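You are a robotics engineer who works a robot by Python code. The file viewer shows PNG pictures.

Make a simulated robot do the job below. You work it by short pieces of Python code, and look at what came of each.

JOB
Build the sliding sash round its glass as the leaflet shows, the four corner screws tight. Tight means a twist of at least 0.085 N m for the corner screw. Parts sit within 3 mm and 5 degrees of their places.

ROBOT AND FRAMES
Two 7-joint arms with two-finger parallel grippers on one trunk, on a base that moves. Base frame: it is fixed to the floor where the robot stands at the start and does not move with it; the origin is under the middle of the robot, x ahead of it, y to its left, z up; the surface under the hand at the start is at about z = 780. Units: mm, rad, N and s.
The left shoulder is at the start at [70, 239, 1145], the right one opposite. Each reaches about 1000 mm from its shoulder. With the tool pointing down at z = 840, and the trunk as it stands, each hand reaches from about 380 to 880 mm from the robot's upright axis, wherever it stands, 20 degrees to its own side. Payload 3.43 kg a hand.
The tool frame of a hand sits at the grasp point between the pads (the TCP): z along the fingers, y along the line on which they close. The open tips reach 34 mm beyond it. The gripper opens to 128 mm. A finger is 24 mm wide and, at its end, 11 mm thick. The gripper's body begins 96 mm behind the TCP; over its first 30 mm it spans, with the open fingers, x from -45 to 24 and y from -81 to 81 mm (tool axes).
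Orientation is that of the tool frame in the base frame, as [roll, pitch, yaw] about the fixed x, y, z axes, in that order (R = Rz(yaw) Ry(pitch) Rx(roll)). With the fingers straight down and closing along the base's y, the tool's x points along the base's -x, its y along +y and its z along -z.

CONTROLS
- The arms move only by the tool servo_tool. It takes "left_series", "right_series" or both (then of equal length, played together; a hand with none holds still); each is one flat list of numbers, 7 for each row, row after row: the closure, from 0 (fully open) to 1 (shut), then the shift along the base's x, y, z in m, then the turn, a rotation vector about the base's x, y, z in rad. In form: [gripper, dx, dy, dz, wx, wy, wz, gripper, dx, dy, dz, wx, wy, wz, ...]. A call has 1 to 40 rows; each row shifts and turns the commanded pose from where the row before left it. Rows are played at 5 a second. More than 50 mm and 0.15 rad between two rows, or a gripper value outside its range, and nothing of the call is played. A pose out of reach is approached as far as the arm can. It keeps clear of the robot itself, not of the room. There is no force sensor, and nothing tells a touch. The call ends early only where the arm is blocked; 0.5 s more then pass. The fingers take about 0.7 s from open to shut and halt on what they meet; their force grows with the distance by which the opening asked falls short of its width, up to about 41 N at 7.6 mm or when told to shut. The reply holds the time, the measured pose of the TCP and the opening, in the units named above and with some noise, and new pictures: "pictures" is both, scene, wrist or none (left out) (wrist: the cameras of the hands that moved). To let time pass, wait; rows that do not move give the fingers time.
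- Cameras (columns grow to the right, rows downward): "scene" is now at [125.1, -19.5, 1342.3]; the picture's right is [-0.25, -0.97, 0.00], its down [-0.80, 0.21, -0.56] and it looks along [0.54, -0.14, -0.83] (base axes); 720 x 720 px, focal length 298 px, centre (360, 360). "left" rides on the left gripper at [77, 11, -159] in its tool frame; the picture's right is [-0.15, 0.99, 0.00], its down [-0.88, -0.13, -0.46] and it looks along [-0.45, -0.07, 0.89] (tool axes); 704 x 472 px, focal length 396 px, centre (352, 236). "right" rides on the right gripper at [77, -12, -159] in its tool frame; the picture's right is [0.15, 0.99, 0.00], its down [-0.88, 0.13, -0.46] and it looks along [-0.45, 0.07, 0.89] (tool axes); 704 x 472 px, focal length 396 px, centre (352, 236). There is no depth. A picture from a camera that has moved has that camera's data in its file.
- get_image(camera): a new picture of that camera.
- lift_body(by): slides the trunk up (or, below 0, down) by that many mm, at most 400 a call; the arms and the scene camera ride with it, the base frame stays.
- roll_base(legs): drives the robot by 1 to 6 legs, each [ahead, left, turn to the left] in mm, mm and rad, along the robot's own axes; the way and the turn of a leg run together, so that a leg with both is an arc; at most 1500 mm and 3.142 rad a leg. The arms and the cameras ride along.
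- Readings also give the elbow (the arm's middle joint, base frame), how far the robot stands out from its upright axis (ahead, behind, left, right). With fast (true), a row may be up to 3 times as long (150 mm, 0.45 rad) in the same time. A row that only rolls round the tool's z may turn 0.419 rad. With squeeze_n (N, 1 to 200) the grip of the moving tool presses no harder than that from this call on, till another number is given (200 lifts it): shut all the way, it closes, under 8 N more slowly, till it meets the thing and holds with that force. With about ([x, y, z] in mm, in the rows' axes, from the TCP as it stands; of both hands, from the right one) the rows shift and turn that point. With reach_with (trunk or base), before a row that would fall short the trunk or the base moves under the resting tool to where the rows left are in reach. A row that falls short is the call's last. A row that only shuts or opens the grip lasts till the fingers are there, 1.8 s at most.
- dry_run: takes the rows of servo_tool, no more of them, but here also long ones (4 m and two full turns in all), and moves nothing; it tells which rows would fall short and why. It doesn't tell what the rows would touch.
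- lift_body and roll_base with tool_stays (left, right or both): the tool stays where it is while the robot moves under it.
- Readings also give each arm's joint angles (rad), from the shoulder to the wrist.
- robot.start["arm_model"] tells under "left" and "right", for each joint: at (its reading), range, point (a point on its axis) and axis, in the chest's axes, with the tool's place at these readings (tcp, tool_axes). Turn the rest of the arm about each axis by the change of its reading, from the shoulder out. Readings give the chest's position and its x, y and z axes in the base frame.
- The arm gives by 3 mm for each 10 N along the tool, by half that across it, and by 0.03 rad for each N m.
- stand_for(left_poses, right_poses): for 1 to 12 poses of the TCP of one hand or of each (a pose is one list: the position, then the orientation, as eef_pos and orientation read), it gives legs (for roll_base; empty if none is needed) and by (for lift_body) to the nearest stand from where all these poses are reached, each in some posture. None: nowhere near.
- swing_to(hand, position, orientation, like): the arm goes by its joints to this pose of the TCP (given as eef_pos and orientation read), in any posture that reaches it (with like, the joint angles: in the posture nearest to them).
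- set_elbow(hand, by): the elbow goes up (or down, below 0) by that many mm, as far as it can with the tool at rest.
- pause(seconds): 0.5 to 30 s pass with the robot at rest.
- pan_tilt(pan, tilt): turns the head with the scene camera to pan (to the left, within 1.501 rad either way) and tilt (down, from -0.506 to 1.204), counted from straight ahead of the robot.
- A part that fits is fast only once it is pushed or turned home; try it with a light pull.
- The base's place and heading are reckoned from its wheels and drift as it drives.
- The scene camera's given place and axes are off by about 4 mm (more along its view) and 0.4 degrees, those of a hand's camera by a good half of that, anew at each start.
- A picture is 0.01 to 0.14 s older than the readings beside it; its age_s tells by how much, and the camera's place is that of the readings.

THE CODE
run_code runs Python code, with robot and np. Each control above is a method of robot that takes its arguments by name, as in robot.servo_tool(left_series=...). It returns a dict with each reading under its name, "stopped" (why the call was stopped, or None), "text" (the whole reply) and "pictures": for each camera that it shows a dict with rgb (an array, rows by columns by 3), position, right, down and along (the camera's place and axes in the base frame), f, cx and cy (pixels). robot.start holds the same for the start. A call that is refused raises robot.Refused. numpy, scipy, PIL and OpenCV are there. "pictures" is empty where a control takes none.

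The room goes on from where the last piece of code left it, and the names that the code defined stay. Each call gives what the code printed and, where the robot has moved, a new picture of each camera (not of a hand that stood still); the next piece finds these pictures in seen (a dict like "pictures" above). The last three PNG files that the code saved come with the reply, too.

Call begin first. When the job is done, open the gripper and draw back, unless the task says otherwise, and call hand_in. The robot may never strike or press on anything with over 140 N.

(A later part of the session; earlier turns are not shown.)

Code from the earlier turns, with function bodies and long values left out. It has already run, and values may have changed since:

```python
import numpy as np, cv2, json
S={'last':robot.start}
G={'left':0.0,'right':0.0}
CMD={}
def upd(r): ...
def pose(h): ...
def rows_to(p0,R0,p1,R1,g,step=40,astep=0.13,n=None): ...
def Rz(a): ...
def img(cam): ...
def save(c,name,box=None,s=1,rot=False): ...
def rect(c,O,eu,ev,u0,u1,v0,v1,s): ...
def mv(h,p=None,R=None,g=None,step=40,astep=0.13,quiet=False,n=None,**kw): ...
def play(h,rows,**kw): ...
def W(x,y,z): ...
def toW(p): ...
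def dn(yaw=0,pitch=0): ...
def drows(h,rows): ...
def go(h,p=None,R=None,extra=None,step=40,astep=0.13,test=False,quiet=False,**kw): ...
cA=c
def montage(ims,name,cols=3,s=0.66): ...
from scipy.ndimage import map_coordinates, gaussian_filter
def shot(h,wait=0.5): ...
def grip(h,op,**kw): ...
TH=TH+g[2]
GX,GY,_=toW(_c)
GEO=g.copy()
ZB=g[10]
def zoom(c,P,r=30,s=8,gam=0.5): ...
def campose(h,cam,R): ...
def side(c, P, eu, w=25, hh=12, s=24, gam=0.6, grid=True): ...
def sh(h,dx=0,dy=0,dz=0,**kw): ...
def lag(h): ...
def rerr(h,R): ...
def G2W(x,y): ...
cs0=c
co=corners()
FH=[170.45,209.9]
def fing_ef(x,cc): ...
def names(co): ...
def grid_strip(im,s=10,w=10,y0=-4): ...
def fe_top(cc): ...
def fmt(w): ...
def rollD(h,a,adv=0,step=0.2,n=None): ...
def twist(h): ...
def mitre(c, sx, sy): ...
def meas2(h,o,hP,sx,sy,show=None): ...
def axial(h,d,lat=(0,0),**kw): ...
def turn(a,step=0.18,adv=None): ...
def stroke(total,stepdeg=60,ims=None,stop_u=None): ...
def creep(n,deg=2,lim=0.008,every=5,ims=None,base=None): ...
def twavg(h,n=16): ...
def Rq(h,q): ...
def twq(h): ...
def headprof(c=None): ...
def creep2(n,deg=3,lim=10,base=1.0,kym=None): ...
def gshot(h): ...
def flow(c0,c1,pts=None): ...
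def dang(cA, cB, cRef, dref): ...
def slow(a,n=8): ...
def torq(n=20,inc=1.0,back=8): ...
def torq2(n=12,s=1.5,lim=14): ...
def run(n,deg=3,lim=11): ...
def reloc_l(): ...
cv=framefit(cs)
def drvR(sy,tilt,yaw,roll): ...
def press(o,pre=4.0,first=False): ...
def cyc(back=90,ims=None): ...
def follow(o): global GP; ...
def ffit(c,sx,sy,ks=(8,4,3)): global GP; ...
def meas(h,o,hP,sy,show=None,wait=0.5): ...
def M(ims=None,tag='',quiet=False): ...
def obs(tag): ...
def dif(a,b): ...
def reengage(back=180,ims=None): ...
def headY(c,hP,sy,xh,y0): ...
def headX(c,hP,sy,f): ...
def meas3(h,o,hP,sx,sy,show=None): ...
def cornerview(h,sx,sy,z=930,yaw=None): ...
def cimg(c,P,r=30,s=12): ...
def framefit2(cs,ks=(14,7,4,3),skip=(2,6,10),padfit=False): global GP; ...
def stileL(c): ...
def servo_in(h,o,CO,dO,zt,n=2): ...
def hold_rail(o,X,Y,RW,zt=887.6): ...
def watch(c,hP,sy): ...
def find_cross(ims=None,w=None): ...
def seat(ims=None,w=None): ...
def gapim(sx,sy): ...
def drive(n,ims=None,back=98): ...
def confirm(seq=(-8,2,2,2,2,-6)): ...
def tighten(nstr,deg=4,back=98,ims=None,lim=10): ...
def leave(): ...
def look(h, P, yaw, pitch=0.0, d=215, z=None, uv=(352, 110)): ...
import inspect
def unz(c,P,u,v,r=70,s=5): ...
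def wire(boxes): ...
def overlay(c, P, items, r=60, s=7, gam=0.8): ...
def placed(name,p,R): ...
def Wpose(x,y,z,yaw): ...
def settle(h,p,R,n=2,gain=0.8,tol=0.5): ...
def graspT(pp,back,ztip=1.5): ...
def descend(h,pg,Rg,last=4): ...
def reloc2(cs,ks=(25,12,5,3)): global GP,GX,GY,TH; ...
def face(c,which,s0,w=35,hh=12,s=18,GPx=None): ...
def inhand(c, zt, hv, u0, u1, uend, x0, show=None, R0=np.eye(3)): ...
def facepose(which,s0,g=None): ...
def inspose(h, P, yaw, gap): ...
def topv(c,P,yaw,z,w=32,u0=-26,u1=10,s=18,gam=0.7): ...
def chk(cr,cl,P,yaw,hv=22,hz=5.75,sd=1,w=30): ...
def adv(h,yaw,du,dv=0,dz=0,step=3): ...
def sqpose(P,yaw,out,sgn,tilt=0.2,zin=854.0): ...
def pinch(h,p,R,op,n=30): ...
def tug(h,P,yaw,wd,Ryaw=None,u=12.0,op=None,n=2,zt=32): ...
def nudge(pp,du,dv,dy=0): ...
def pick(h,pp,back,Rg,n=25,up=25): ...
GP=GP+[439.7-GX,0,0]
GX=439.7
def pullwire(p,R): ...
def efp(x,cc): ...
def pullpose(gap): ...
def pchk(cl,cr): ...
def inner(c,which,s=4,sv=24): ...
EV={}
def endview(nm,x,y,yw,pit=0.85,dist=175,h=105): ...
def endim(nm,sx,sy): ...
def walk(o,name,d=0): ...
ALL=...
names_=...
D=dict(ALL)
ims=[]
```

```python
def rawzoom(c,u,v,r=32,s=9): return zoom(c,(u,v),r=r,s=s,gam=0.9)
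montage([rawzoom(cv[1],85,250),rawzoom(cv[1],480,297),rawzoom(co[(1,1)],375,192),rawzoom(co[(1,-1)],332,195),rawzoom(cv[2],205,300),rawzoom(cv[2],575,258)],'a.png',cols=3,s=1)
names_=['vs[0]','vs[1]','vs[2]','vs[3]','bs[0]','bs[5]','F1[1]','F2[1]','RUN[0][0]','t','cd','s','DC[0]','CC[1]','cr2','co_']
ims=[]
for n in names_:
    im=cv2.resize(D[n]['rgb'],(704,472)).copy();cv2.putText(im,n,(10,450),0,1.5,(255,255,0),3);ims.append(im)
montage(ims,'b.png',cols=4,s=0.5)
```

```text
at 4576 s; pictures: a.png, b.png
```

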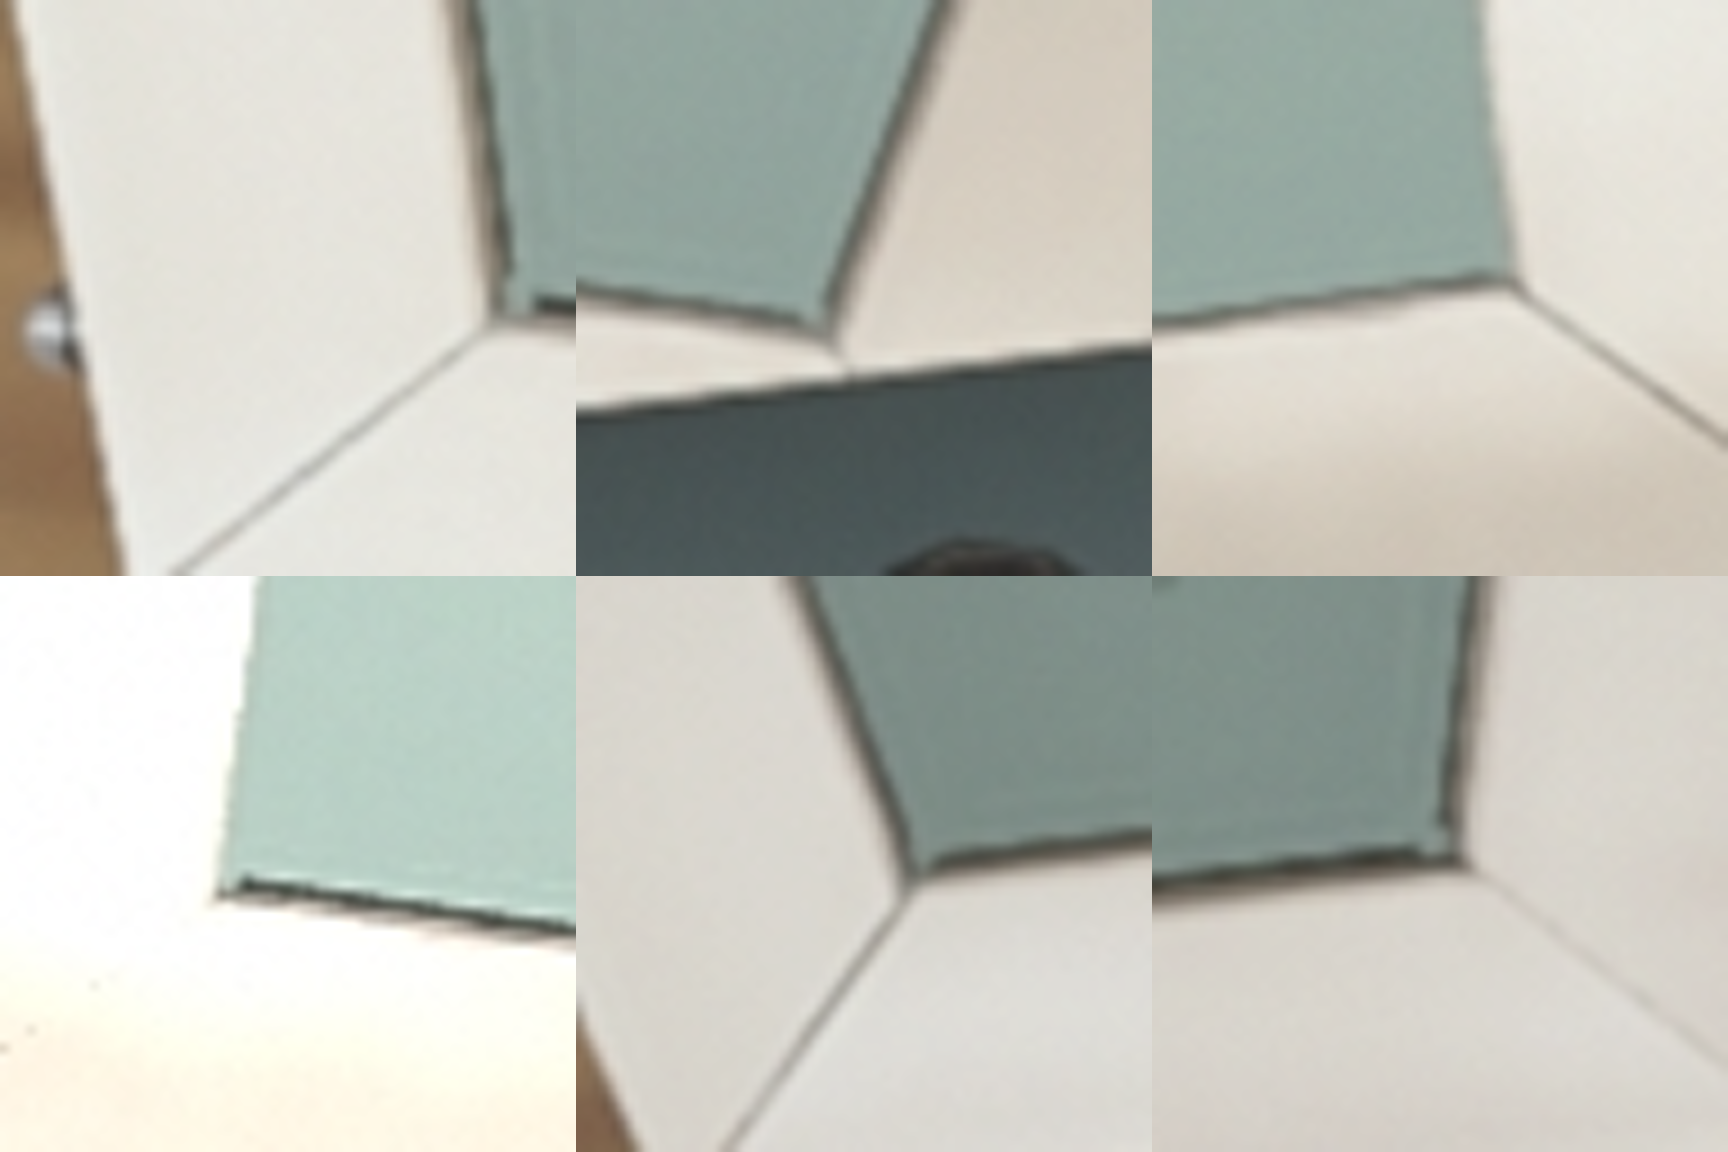

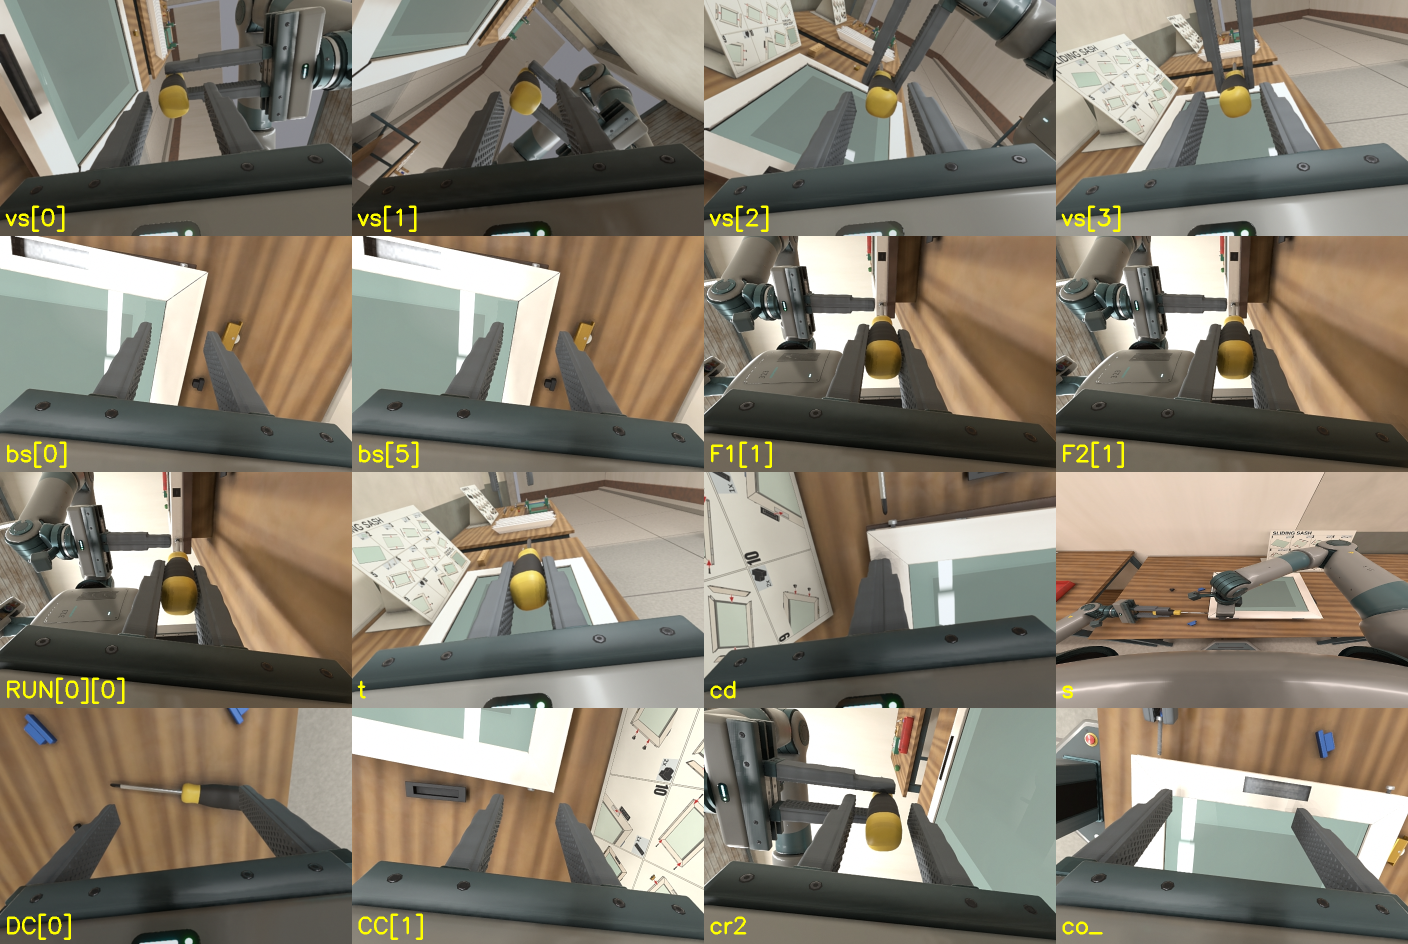

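```python
C=G2W(130,-165);p,R=campose('left',W(C[0]-150,C[1],ZB+18+108),dn(0,0.85));print(toW(p))
go('left',p+W(0,0,25),R,extra=0,quiet=True);go('left',p,R,extra=0,quiet=True)
upd(robot.pause(seconds=2))
def gend(c,show=False):
    C=G2W(FH[0]-40,-160);eu=Rz(GP[2])@[0,-1,0];s=20
    im=rect(c,W(C[0],C[1],ZB+13),W(*eu),np.array([0,0,1.]),-20,20,-8,8,s).astype(float);g=im.mean(2)
    r0=g[:,60:200].mean(1).argmin();row=g[r0-4:r0+5].mean(0)
    d=np.diff(gaussian_filter(row,4));i=d[:720].argmax();w=np.maximum(d[i-12:i+13]-0.5*d[i],0);e=(i+w@np.arange(-12,13)/w.sum())/s-20
    row2=g[r0-50:r0-30].mean(0);d=np.diff(gaussian_filter(row2,4));j=480+d[480:760].argmax();w=np.maximum(d[j-12:j+13]-0.5*d[j],0);k=(j+w@np.arange(-12,13)/w.sum())/s-20
    col=g[:,60:300].mean(1);w=np.maximum(col[r0-15:r0+16].max()-col[r0-15:r0+16],0)**2;z=8-(r0+w@np.arange(-15,16)/w.sum())/s
    return e,k,z
WS=[]
for i in range(14):
    upd(robot.pause(seconds=2.0));c=dict(img('left'));c0_=shot('left',0) if i==0 else c0_
    cc_=dict(c0_);cc_['rgb']=c['rgb'] if False else shot('left',0)['rgb'];WS.append(cc_);e,k,z=gend(cc_);print(round(S['last']['t'],1),'end %.2f corner %.2f gap %.2f z %.2f'%(e,k,k-e,z))
save(np.vstack([side(c,(*G2W(FH[0]-40,-160),ZB+13),Rz(GP[2])@[0,-1,0],w=20,hh=8,s=20,gam=0.8) for c in (WS[0],WS[-1])]),'a.png')
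```

```text
[ 585.4873 -195.4434  915.2808]
4582.7 end 4.32 corner 10.89 gap 6.57 z 1.35
4584.7 end 4.33 corner 10.89 gap 6.55 z 1.35
4586.7 end 4.33 corner 10.90 gap 6.57 z 1.35
4588.7 end 4.32 corner 10.89 gap 6.56 z 1.35
4590.7 end 4.32 corner 10.87 gap 6.55 z 1.35
4592.7 end 4.33 corner 10.89 gap 6.56 z 1.34
4594.7 end 4.34 corner 10.88 gap 6.54 z 1.36
4596.7 end 4.32 corner 10.88 gap 6.56 z 1.35
4598.7 end 4.33 corner 10.89 gap 6.56 z 1.36
4600.7 end 4.33 corner 10.88 gap 6.55 z 1.35
4602.7 end 4.32 corner 10.89 gap 6.57 z 1.35
4604.7 end 4.33 corner 10.87 gap 6.54 z 1.35
4606.7 end 4.32 corner 10.89 gap 6.57 z 1.35
4608.7 end 4.33 corner 10.89 gap 6.56 z 1.36
at 4609 s; pictures: scene, left, a.png
```

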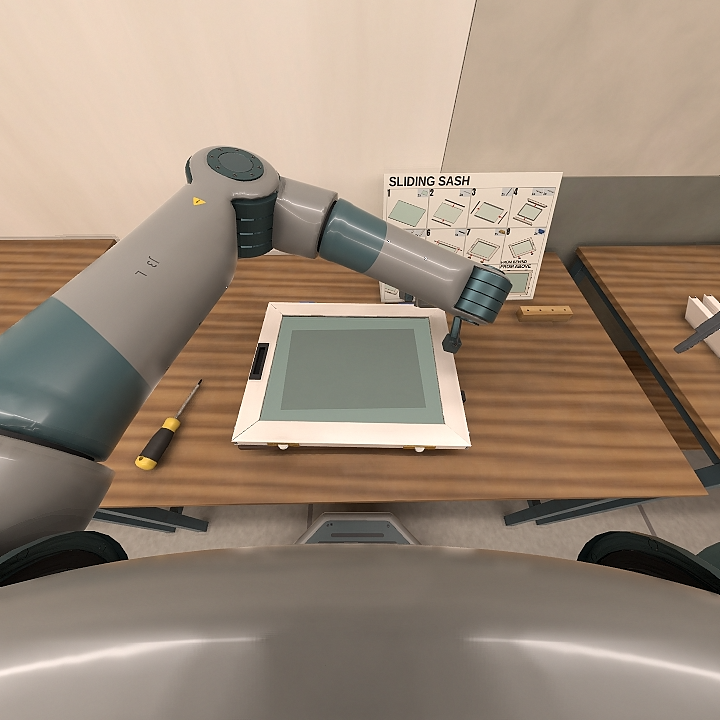

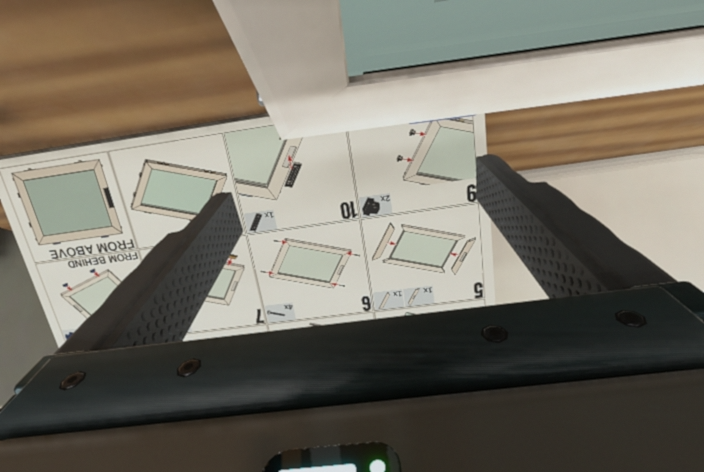

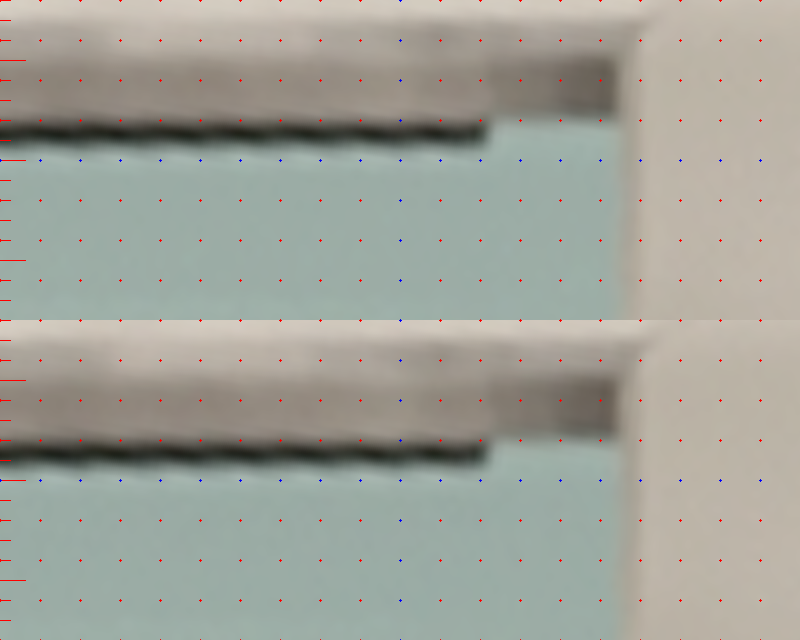

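```python
sh('left',0,0,60,quiet=True)
go('left',W(480,250,1000),dn(0,0.2),extra=0)
save(np.hstack([zoom(cA,(455,45),r=70,s=5,gam=0.7),zoom(cs0,(370,170),r=100,s=3.5,gam=0.6)]),'a.png')
EY,EZ=GY-GEO[12],ZB
def tiltR(th,sg):
    # tool points toward -Y and down by th; closing axis in the YZ plane; camera on the sg*X side
    z=np.array([0,-np.cos(th),-np.sin(th)]);x=np.array([sg,0,0.]);y=np.cross(z,x)
    return Rz(TH)@np.stack([x,y,z],1)
def tiltP(th,s,n=10,X=None):
    return W(GX if X is None else X,EY+s*np.cos(th)-n*np.sin(th),EZ+s*np.sin(th)+n*np.cos(th))
for sg in (1,-1):
    print(sg,go('left',W(440,300,900),tiltR(0.21,sg),test=True))
```

```text
left W [ 479.3  249.6 1000.9] err [-0.7 -0.4  0.9] [-0.003 -0.     0.002] q [ 1.75  1.   -1.62  2.27 -1.62  1.53 -1.85] t 4612.6
extra 0 left hand would fall short: row 8, 9, 10, 11, 12, 13, 14, 15, 16, 17, 18, 19, 20, 21, 22, 23, 24, 25, 26 (row 8: joint 7 at its end (1 is at the shoulder); short by 3.0 mm and 0.105 rad; another posture of the arm reaches the last pose; with reach_with the robot looks for a place from which the rows are in reach)
ok extra -1
1 True
ok extra 0
-1 True
at 4613 s; pictures: scene, left, a.png
```

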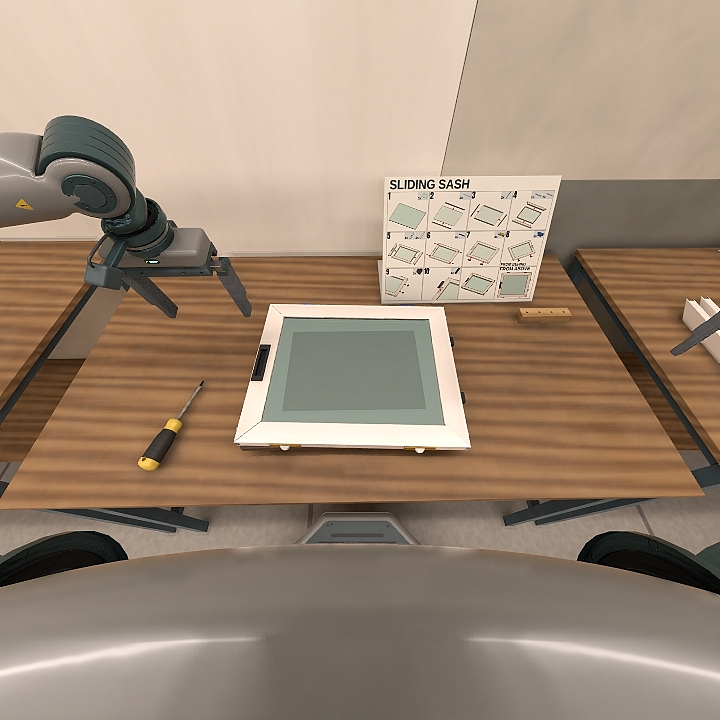

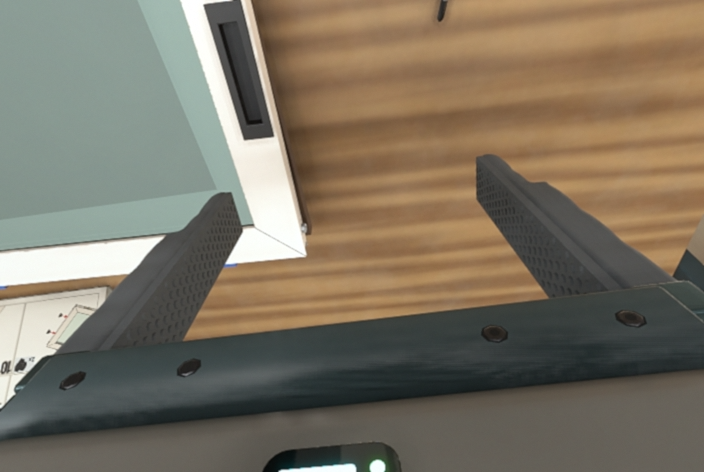

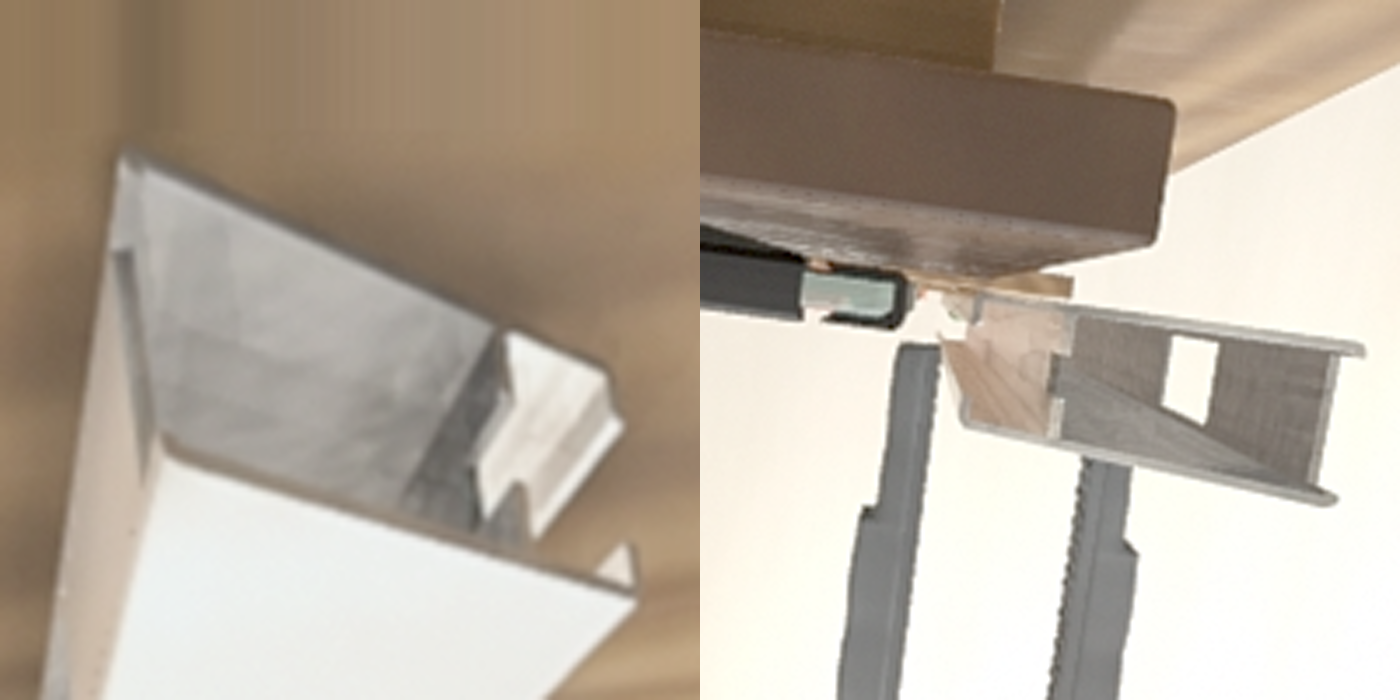

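```python
go('left',W(500,150,1010),dn(0,-0.05),extra=0,quiet=True)
grip('right',0,squeeze_n=200)
RW=dn(-np.pi/2);yf=G2W(108,-FH[1]);print(yf,G2W(70,-FH[1]),G2W(143,-FH[1]))
p0=W(yf[0],yf[1]-12-14,ZB+34.7+4)
go('right',p0+W(0,0,70),RW,extra=0,quiet=True);cs=[shot('left'),shot('right',0)];framefit2(cs,ks=(8,4,3),skip=())
yf=G2W(106,-FH[1]);p0=W(yf[0],yf[1]-12-14,ZB+34.7+4)
go('right',p0,RW,extra=0,step=15,quiet=True);settle('right',p0,RW,n=1)
sh('right',0,14+11,0,step=2.5,quiet=True);cs=[shot('left'),shot('right',0)];GP=GP+[0,8,0.018];framefit2(cs,ks=(14,8,4,3),skip=());print(toW(pose('right')[0]),lag('right'))
```

```text
[ 540.3541 -228.494 ] [ 502.3804 -227.0813] [ 575.3299 -229.7952]
fit [441.5766 -17.3764  -0.0396] +- [0.146 0.114 0.001] res 0.78 [(0, 1, 18), (0, 2, 18), (0, 10, 22), (1, 0, 25), (1, 1, 5)]
rel jig [ 2.0836 -3.9528 -0.0396]
right W [ 540.4 -259.6  876.6] err [ 1.2 -2.3 -1.6] [-0.007 -0.002  0.001]
fit [440.7247 -13.2397  -0.0347] +- [0.127 0.086 0.001] res 0.44 [(0, 1, 17), (0, 2, 12), (0, 10, 21), (1, 0, 17), (1, 1, 6)]
rel jig [ 1.2317  0.184  -0.0347]
[ 539.8363 -237.9552  877.8   ] [-0.2 -5.3  0.5]
at 4624 s; pictures: scene, right, left
```

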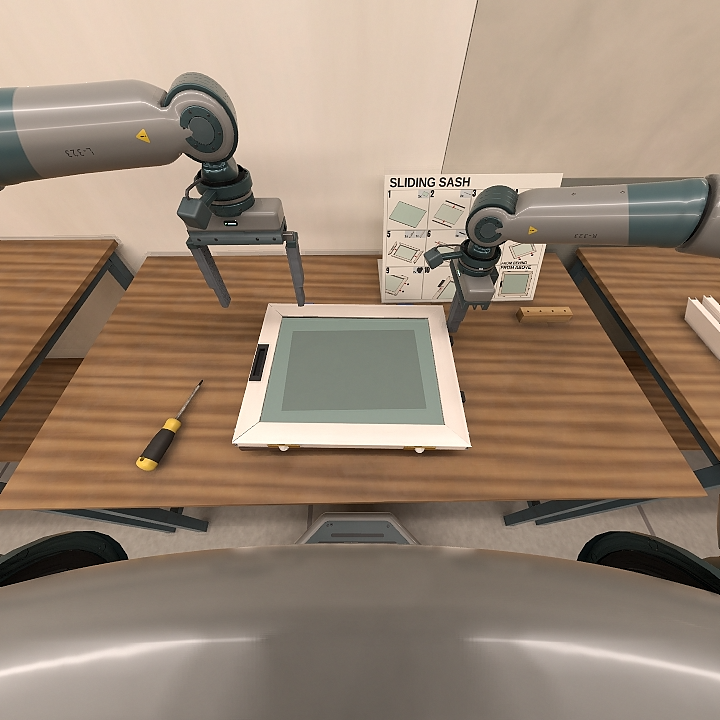

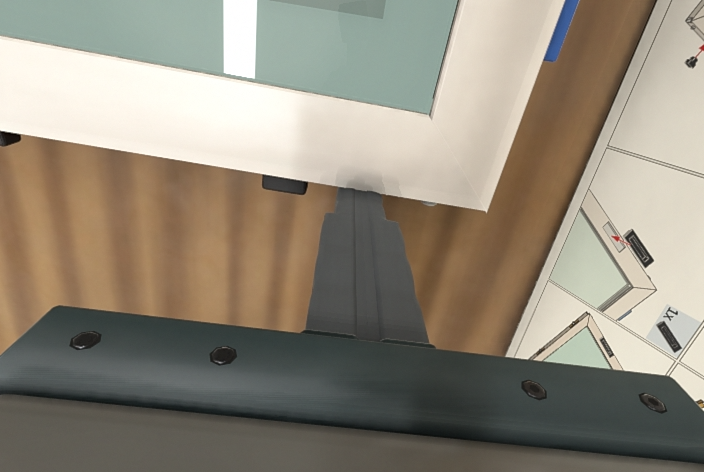

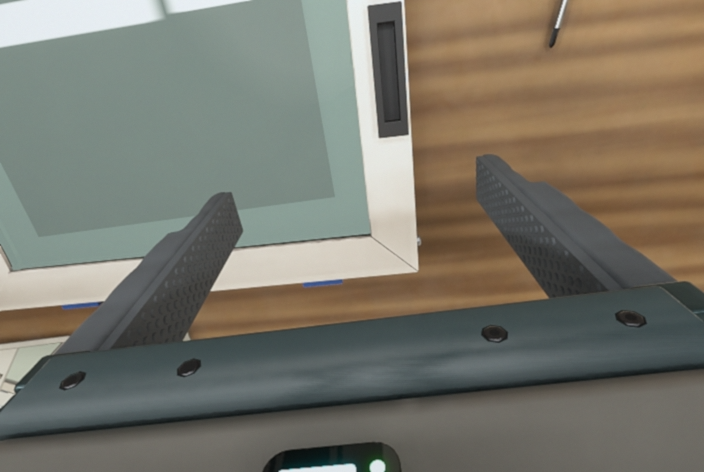

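```python
for i in range(2):
    sh('right',0,8,0,step=2,quiet=True);cs=[shot('left'),shot('right',0)];GP=GP+[0,6.5,0.011];framefit2(cs,ks=(10,6,4,3),skip=());print(toW(pose('right')[0]),lag('right'))
```

```text
fit [439.4907  -5.6257  -0.0135] +- [0.121 0.086 0.001] res 0.21 [(0, 1, 17), (0, 2, 17), (1, 0, 17), (1, 1, 6)]
rel jig [-0.0022  7.798  -0.0135]
[ 540.2109 -228.2356  878.    ] [ 0.1 -3.6  0.7]
fit [437.9036   1.2023   0.0034] +- [0.127 0.093 0.001] res 0.31 [(0, 1, 17), (0, 2, 18), (1, 0, 17), (1, 1, 5)]
rel jig [-1.5894 14.626   0.0034]
[ 540.4149 -219.5795  878.3   ] [ 0.3 -3.   1. ]
at 4627 s; pictures: scene, right
```

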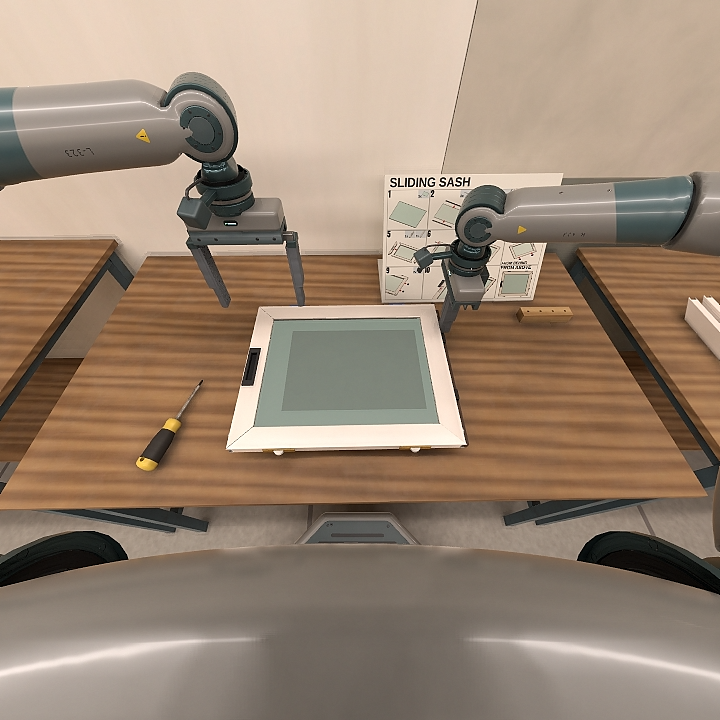

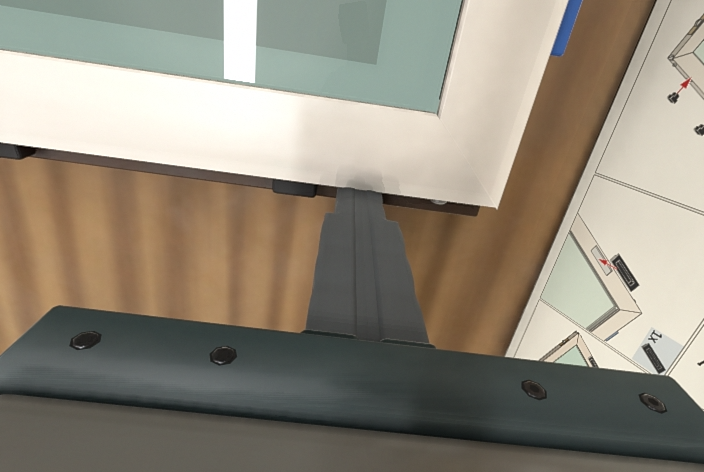

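```python
sh('right',0,-28,0,step=10,quiet=True);grip('right',50)
yf=G2W(0,-FH[1]);p0=W(yf[0],yf[1]-12-20,ZB+34.7+4)
go('right',p0,RW,extra=0,step=20,quiet=True);settle('right',p0+W(0,14,0),RW,n=1)
y0=toW(pose('right')[0])[1];sh('right',0,(GY+23.5-FH[1]-12)-y0+2,0,step=2,quiet=True)
cs=[shot('left'),shot('right',0)];GP=GP+[0,8,0];framefit2(cs,ks=(12,6,4,3),skip=());print(toW(pose('right')[0]),lag('right'))
```

```text
right W [ 438.  -227.8  878.4] err [-0.6 -1.1  0.2] [ 0.003 -0.002  0.001]
fit [437.2231   6.4869   0.0012] +- [0.188 0.073 0.001] res 0.14 [(0, 1, 17), (0, 2, 11), (1, 0, 24)]
rel jig [-2.2699 19.9106  0.0012]
[ 438.9217 -214.9556  877.8   ] [-0.6 -4.7  0.5]
at 4635 s; pictures: scene, right
```

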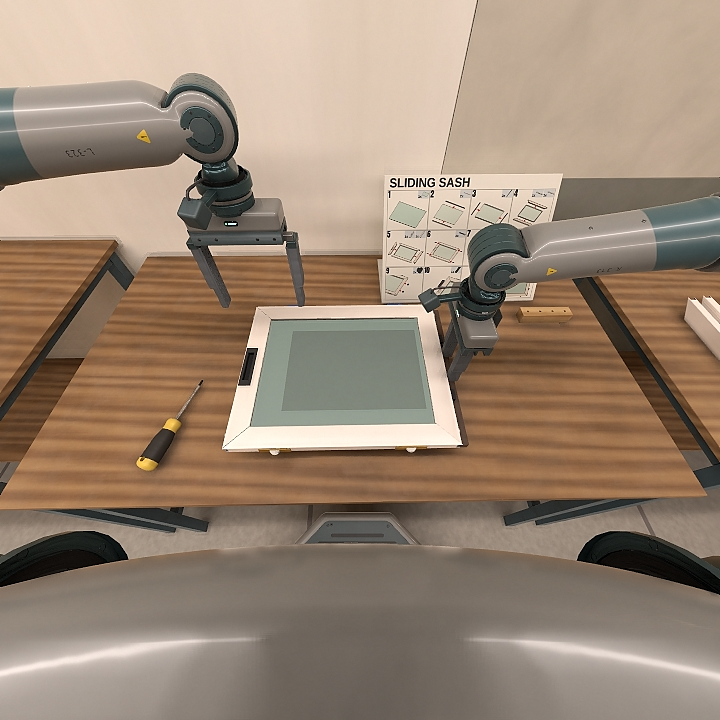

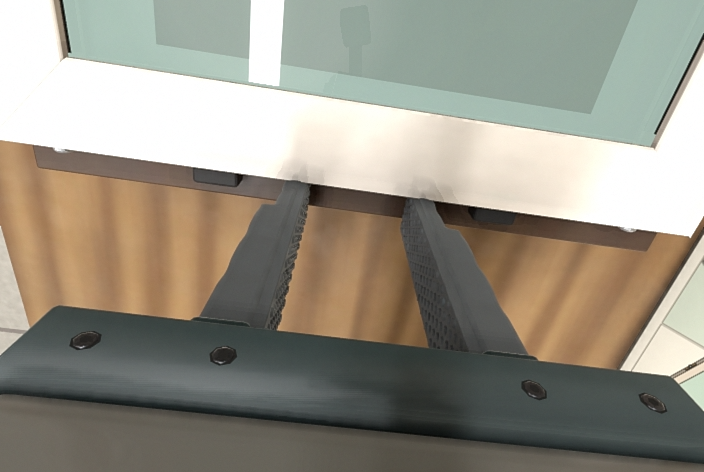

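```python
sh('right',0,3.5,0,step=1.5,quiet=True);sh('right',0,-25,0,step=10,quiet=True)
cs=[shot('left'),shot('right',0)];GP=GP+[0,3,0];framefit2(cs,ks=(8,4,3),skip=())
sh('right',0,0,90,quiet=True)
grip('left',44)
th0=0.24;R0=tiltR(th0,-1);YL=GP[1]+FH[1]
pG=W(GP[0],YL-20,ZB+8.3)-R0@[0,0,34.7];print(toW(pG))
go('left',pG+W(0,70,90),R0,extra=0)
rows=rows_to(*CMD['left'],pG,R0,G['left']);pp,RR=pG,R0
for th in np.arange(0.24,1.11,0.1):
    p1,R1=tiltP(th,429,X=GP[0]),tiltR(th,-1);rows+=rows_to(pp,RR,p1,R1,G['left'],step=45);pp,RR=p1,R1
print(len(rows),drows('left',rows));print(toW(S['last']['left_elbow']))
```

```text
fit [438.1219   9.563    0.0005] +- [0.189 0.058 0.001] res 0.11 [(0, 1, 17), (0, 2, 12), (1, 0, 30)]
rel jig [-1.3711 22.9867  0.0005]
[438.1219 233.1684 856.0075]
left W [436.6 303.3 945.9] err [-1.6  0.1 -0.1] [-0.001  0.003 -0.002] q [ 0.15  1.15 -0.21  1.82 -0.68  1.27 -3.01] t 4642.9
14 every row is in reach
[ 106.1843  613.3937 1001.3   ]
at 4643 s; pictures: scene, right, left
```

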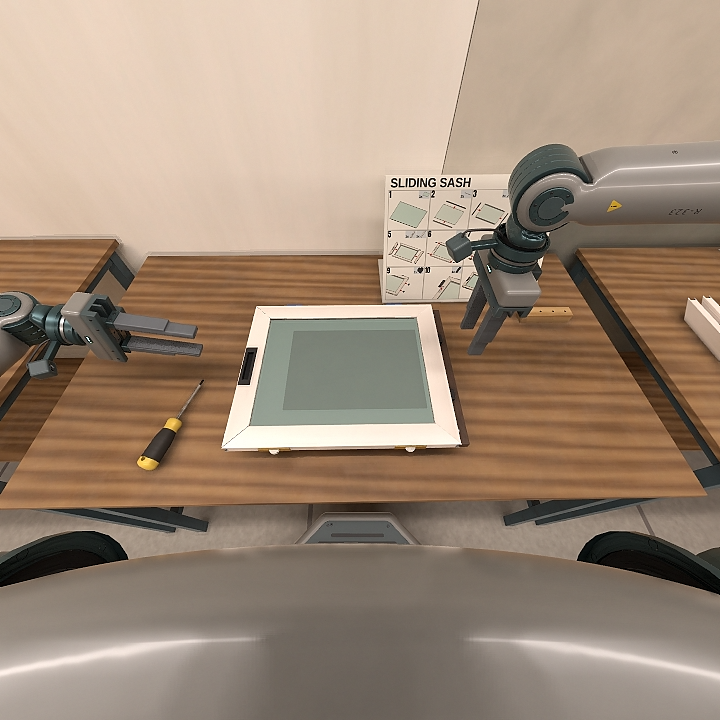

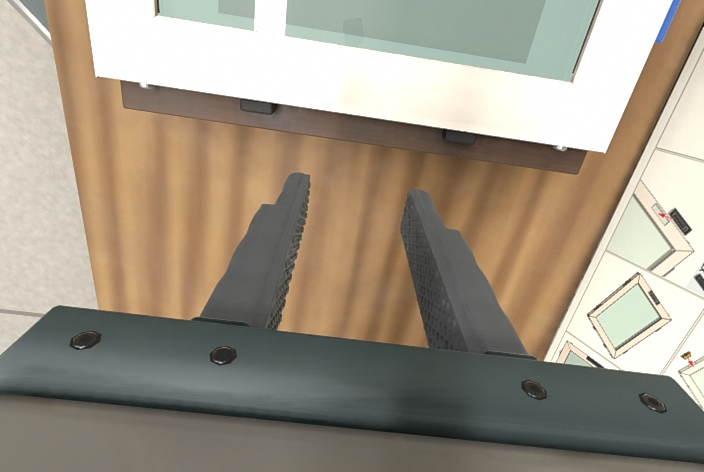

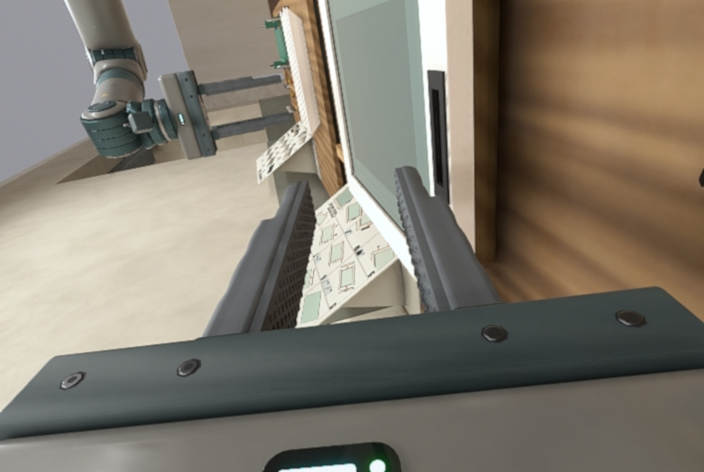

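```python
R0=tiltR(th0,1)
go('left',pG+W(0,70,90),R0)
rows=rows_to(*CMD['left'],pG,R0,G['left']);pp,RR=pG,R0
for th in np.arange(0.24,1.11,0.1):
    p1,R1=tiltP(th,429,X=GP[0]),tiltR(th,1);rows+=rows_to(pp,RR,p1,R1,G['left'],step=45);pp,RR=p1,R1
print(len(rows),drows('left',rows))
go('left',pG+W(0,45,25),R0,extra=0,step=20);print(toW(S['last']['left_elbow']))
p,R=campose('right',W(430,-20,1010),dn(1.45,0.75));print(toW(p))
go('right',W(420,-150,1000),dn(0.5,0.2),extra=0,quiet=True)
if go('right',p,R,extra=0,test=True): go('right',p,R,extra=0)
```

```text
extra 0 left hand would fall short: row 5, 6, 7, 8, 9, 10, 11, 12, 13, 14, 15, 16, 17, 18, 19, 20, 21, 22, 23, 24, 25 (row 5: joint 6, 7 at its end (1 is at the shoulder); short by 1.0 mm and 0.105 rad; another posture of the arm reaches the last pose; with reach_with the robot looks for a place from which the rows are in reach)
left W [437.5 303.1 946.9] err [-0.6 -0.1  0.9] [0.006 0.003 0.   ] q [ 0.5   1.35 -0.79  1.82 -0.43  1.11 -0.12] t 4649.1
14 every row is in reach
left W [438.2 277.3 881.8] err [ 0.1 -0.9  0.8] [ 0.002  0.005 -0.001] q [ 0.47  1.26 -0.86  1.78 -0.48  1.05 -0.2 ] t 4650.3
[ 136.7219  627.5455 1048.9   ]
[436.2758 146.0746 945.9999]
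ok extra 0
right W [435.  144.3 947.4] err [-1.2 -1.8  1.4] [-0.003 -0.001  0.004] q [ 1.51  0.29 -1.65  2.09 -1.98  0.82 -2.68] t 4657.3
at 4657 s; pictures: scene, right, left
```

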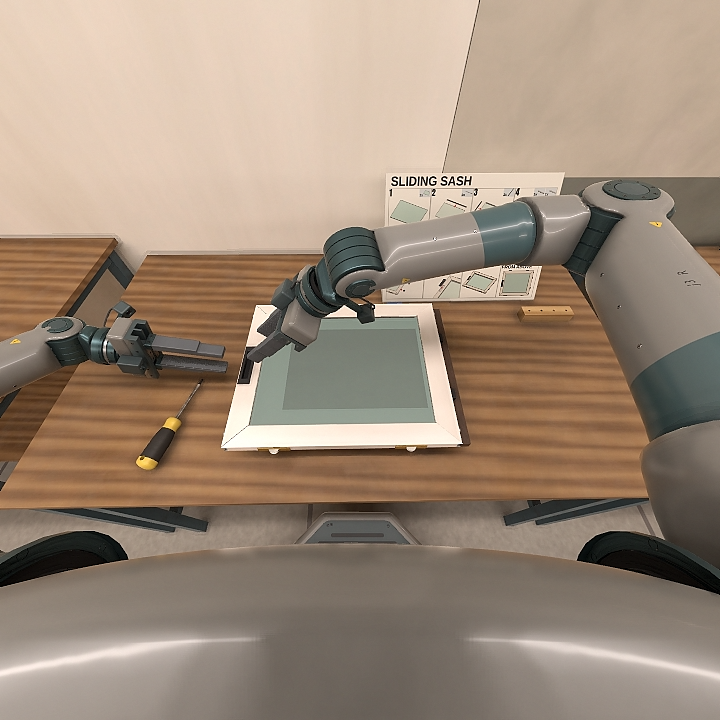

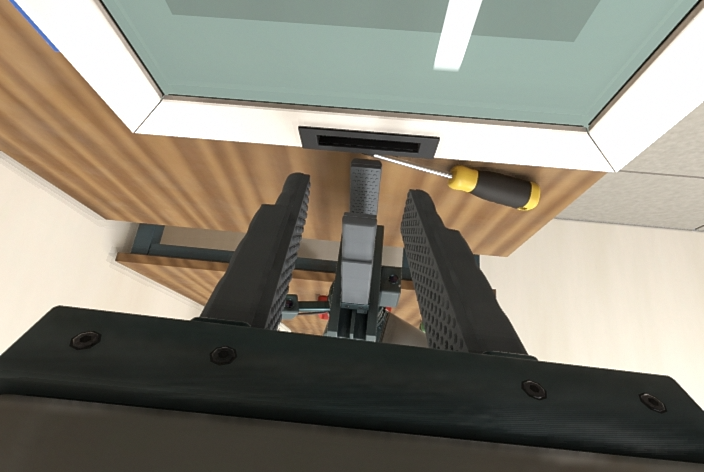

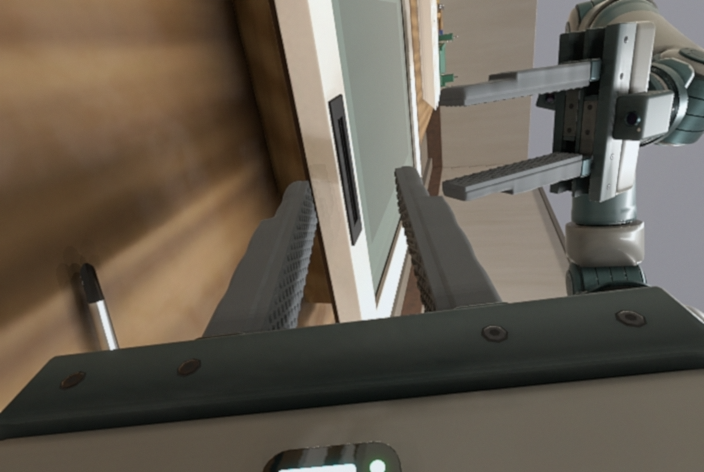

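```python
framefit2([shot('right',0),cs[0]],ks=(8,4,3),skip=())
go('left',pG+W(0,28,4),R0,extra=0,step=10,quiet=True);settle('left',pG+W(0,26,3),R0,n=1)
mv('left',CMD['left'][0]+pG-pose('left')[0],step=5,quiet=True);cl=shot('left');print(toW(pose('left')[0]),lag('left'),toW(S['last']['left_elbow']))
save(side(cl,(GP[0]+12,YL,ZB+8),(0,1,0),w=40,hh=35,s=12,gam=0.7,grid=False),'a.png')
```

```text
fit [437.9038   9.6042  -0.0032] +- [0.22  0.175 0.001] res 0.56 [(0, 1, 6), (0, 2, 30), (1, 1, 17), (1, 2, 13)]
rel jig [-1.5891 23.0279 -0.0032]
left W [437.9 260.6 858.8] err [-0.3  1.5 -0.2] [-0.005 -0.001  0.   ]
[436.9203 233.3491 856.4   ] [-1.7 -0.   0.6] [ 150.5283  612.203  1014.9   ]
at 4662 s; pictures: scene, left, a.png
```

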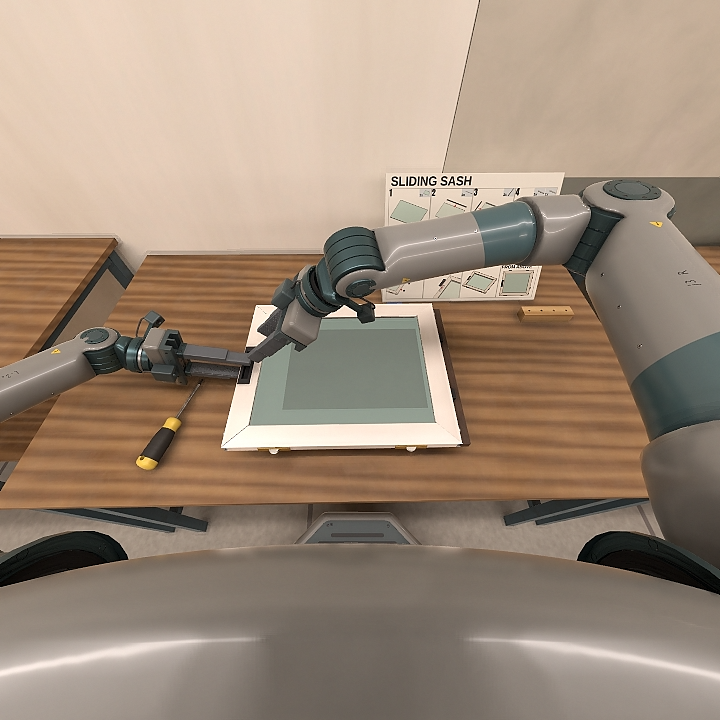

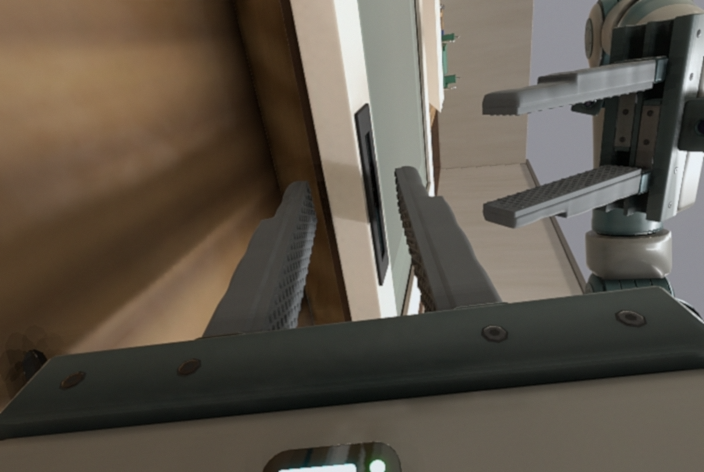

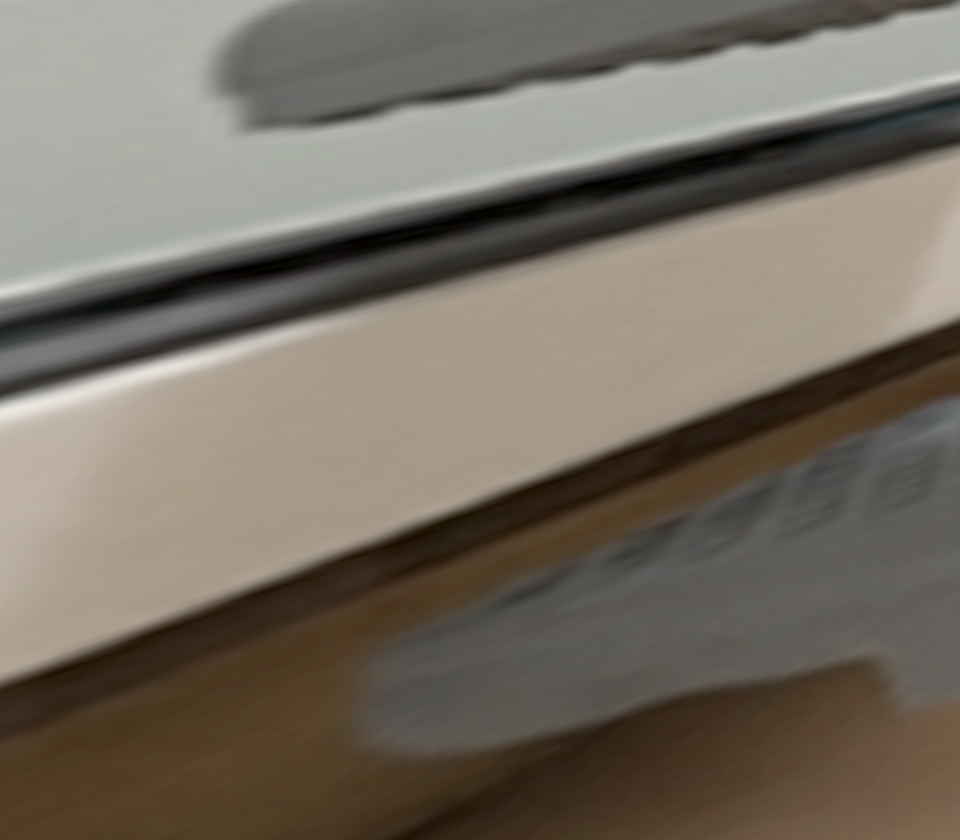

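```python
go('right',W(440,-150,1020),dn(0.5,0.3),extra=0,quiet=True);grip('right',0)
p,R=campose('right',W(400,-300,980),dn(0.15,0.8));print(toW(p))
go('right',p+W(0,0,30),R,extra=0,quiet=True);go('right',p,R,extra=0)
print(grip('left',0,squeeze_n=20));upd(robot.pause(seconds=0.7));print(S['last']['left_opening'],toW(pose('left')[0]),lag('left'))
pA=CMD['left'][0].copy();rows=[];pp=pA
for th in np.linspace(0,0.06,5)[1:]:
    p1=pA+W(0,419.8*(np.cos(th)-1),419.8*np.sin(th)-1.8*th/0.24);rows+=rows_to(pp,R0,p1,R0,G['left']);pp=p1
play('left',rows);CMD['left']=(pp,CMD['left'][1]);upd(robot.pause(seconds=0.5));print(S['last']['left_opening'],toW(pose('left')[0]),lag('left'))
```

```text
[ 564.6594 -261.1753  924.3574]
right W [ 564.1 -262.9  922.8] err [-0.5 -1.8 -1.6] [-0.002  0.003  0.003] q [ 1.52  1.01 -1.77  2.33 -2.55  1.18 -1.74] t 4668.2
24.2
24.2 [437.379  232.2223 855.6   ] [-1.2 -1.1 -0.2]
23.0 [437.9888 231.3345 880.    ] [-0.6 -1.3 -0.5]
at 4676 s; pictures: scene, right, left
```

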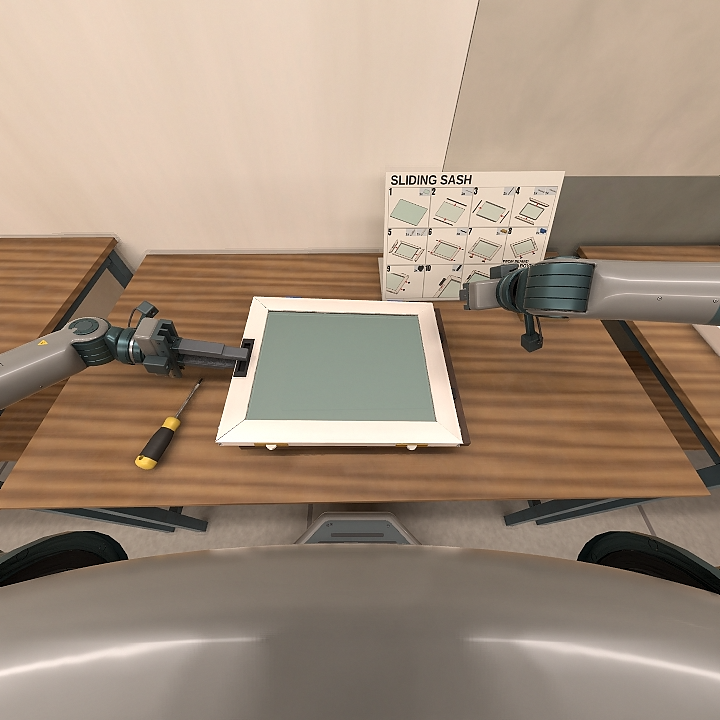

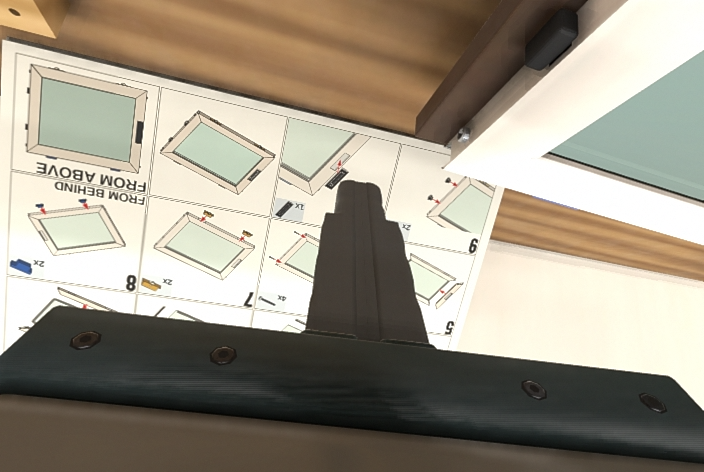

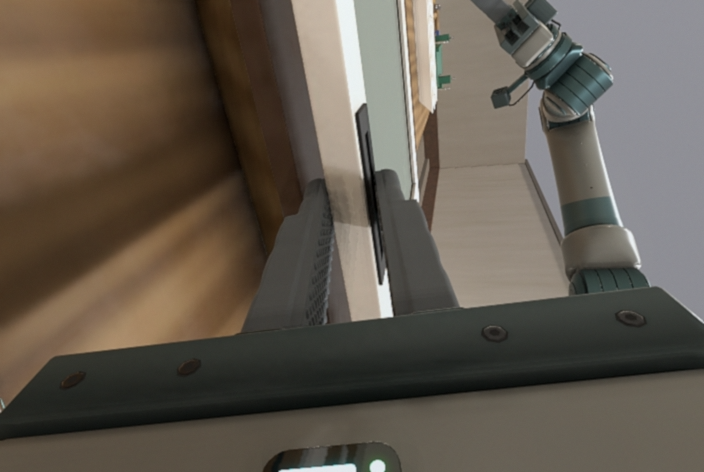

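```python
rows=[];pp=CMD['left'][0]
for th in np.linspace(0.06,0.24,13)[1:]:
    p1=pA+W(0,419.8*(np.cos(th)-1),419.8*np.sin(th)-1.8*th/0.24);rows+=rows_to(pp,R0,p1,R0,G['left']);pp=p1
play('left',rows);CMD['left']=(pp,CMD['left'][1]);upd(robot.pause(seconds=0.5));print(S['last']['left_opening'],toW(pose('left')[0]),lag('left'))
print(grip('left',0,squeeze_n=200));cl=shot('left');cr=shot('right',0);print(S['last']['left_opening'],toW(pose('left')[0]),lag('left'),toW(rerr('left',R0)))
def tframe(th,o):
    # origin: middle of the right stile's outer bottom edge; o = how far it lies inside (+) or outside (-) the board's edge
    ey=np.array([0,np.cos(th),np.sin(th)]);en=np.array([0,-np.sin(th),np.cos(th)])
    O=np.array([GP[0],EY,EZ])+(o*np.array([0,1.,0]) if o>0 else o*ey);return O,ey,en
def tview(c,th,o,s=16,w0=20,w1=75,h0=2,h1=24):
    O,ey,en=tframe(th,o);return rect(c,W(*(O+[FH[0]-40,0,0])),W(*-ey),W(*en),-w1,-w0,h0,h1,s)
save(np.vstack([tview(cr,0.24,20.8)]),'a.png')
```

```text
20.0 [437.9339 219.7394 951.7   ] [-0.7 -1.6 -2.1]
19.7
19.7 [437.9558 219.6419 951.8   ] [-0.6 -1.7 -2. ] [ 0.0071  0.0057 -0.0006]
at 4682 s; pictures: scene, left, a.png
```

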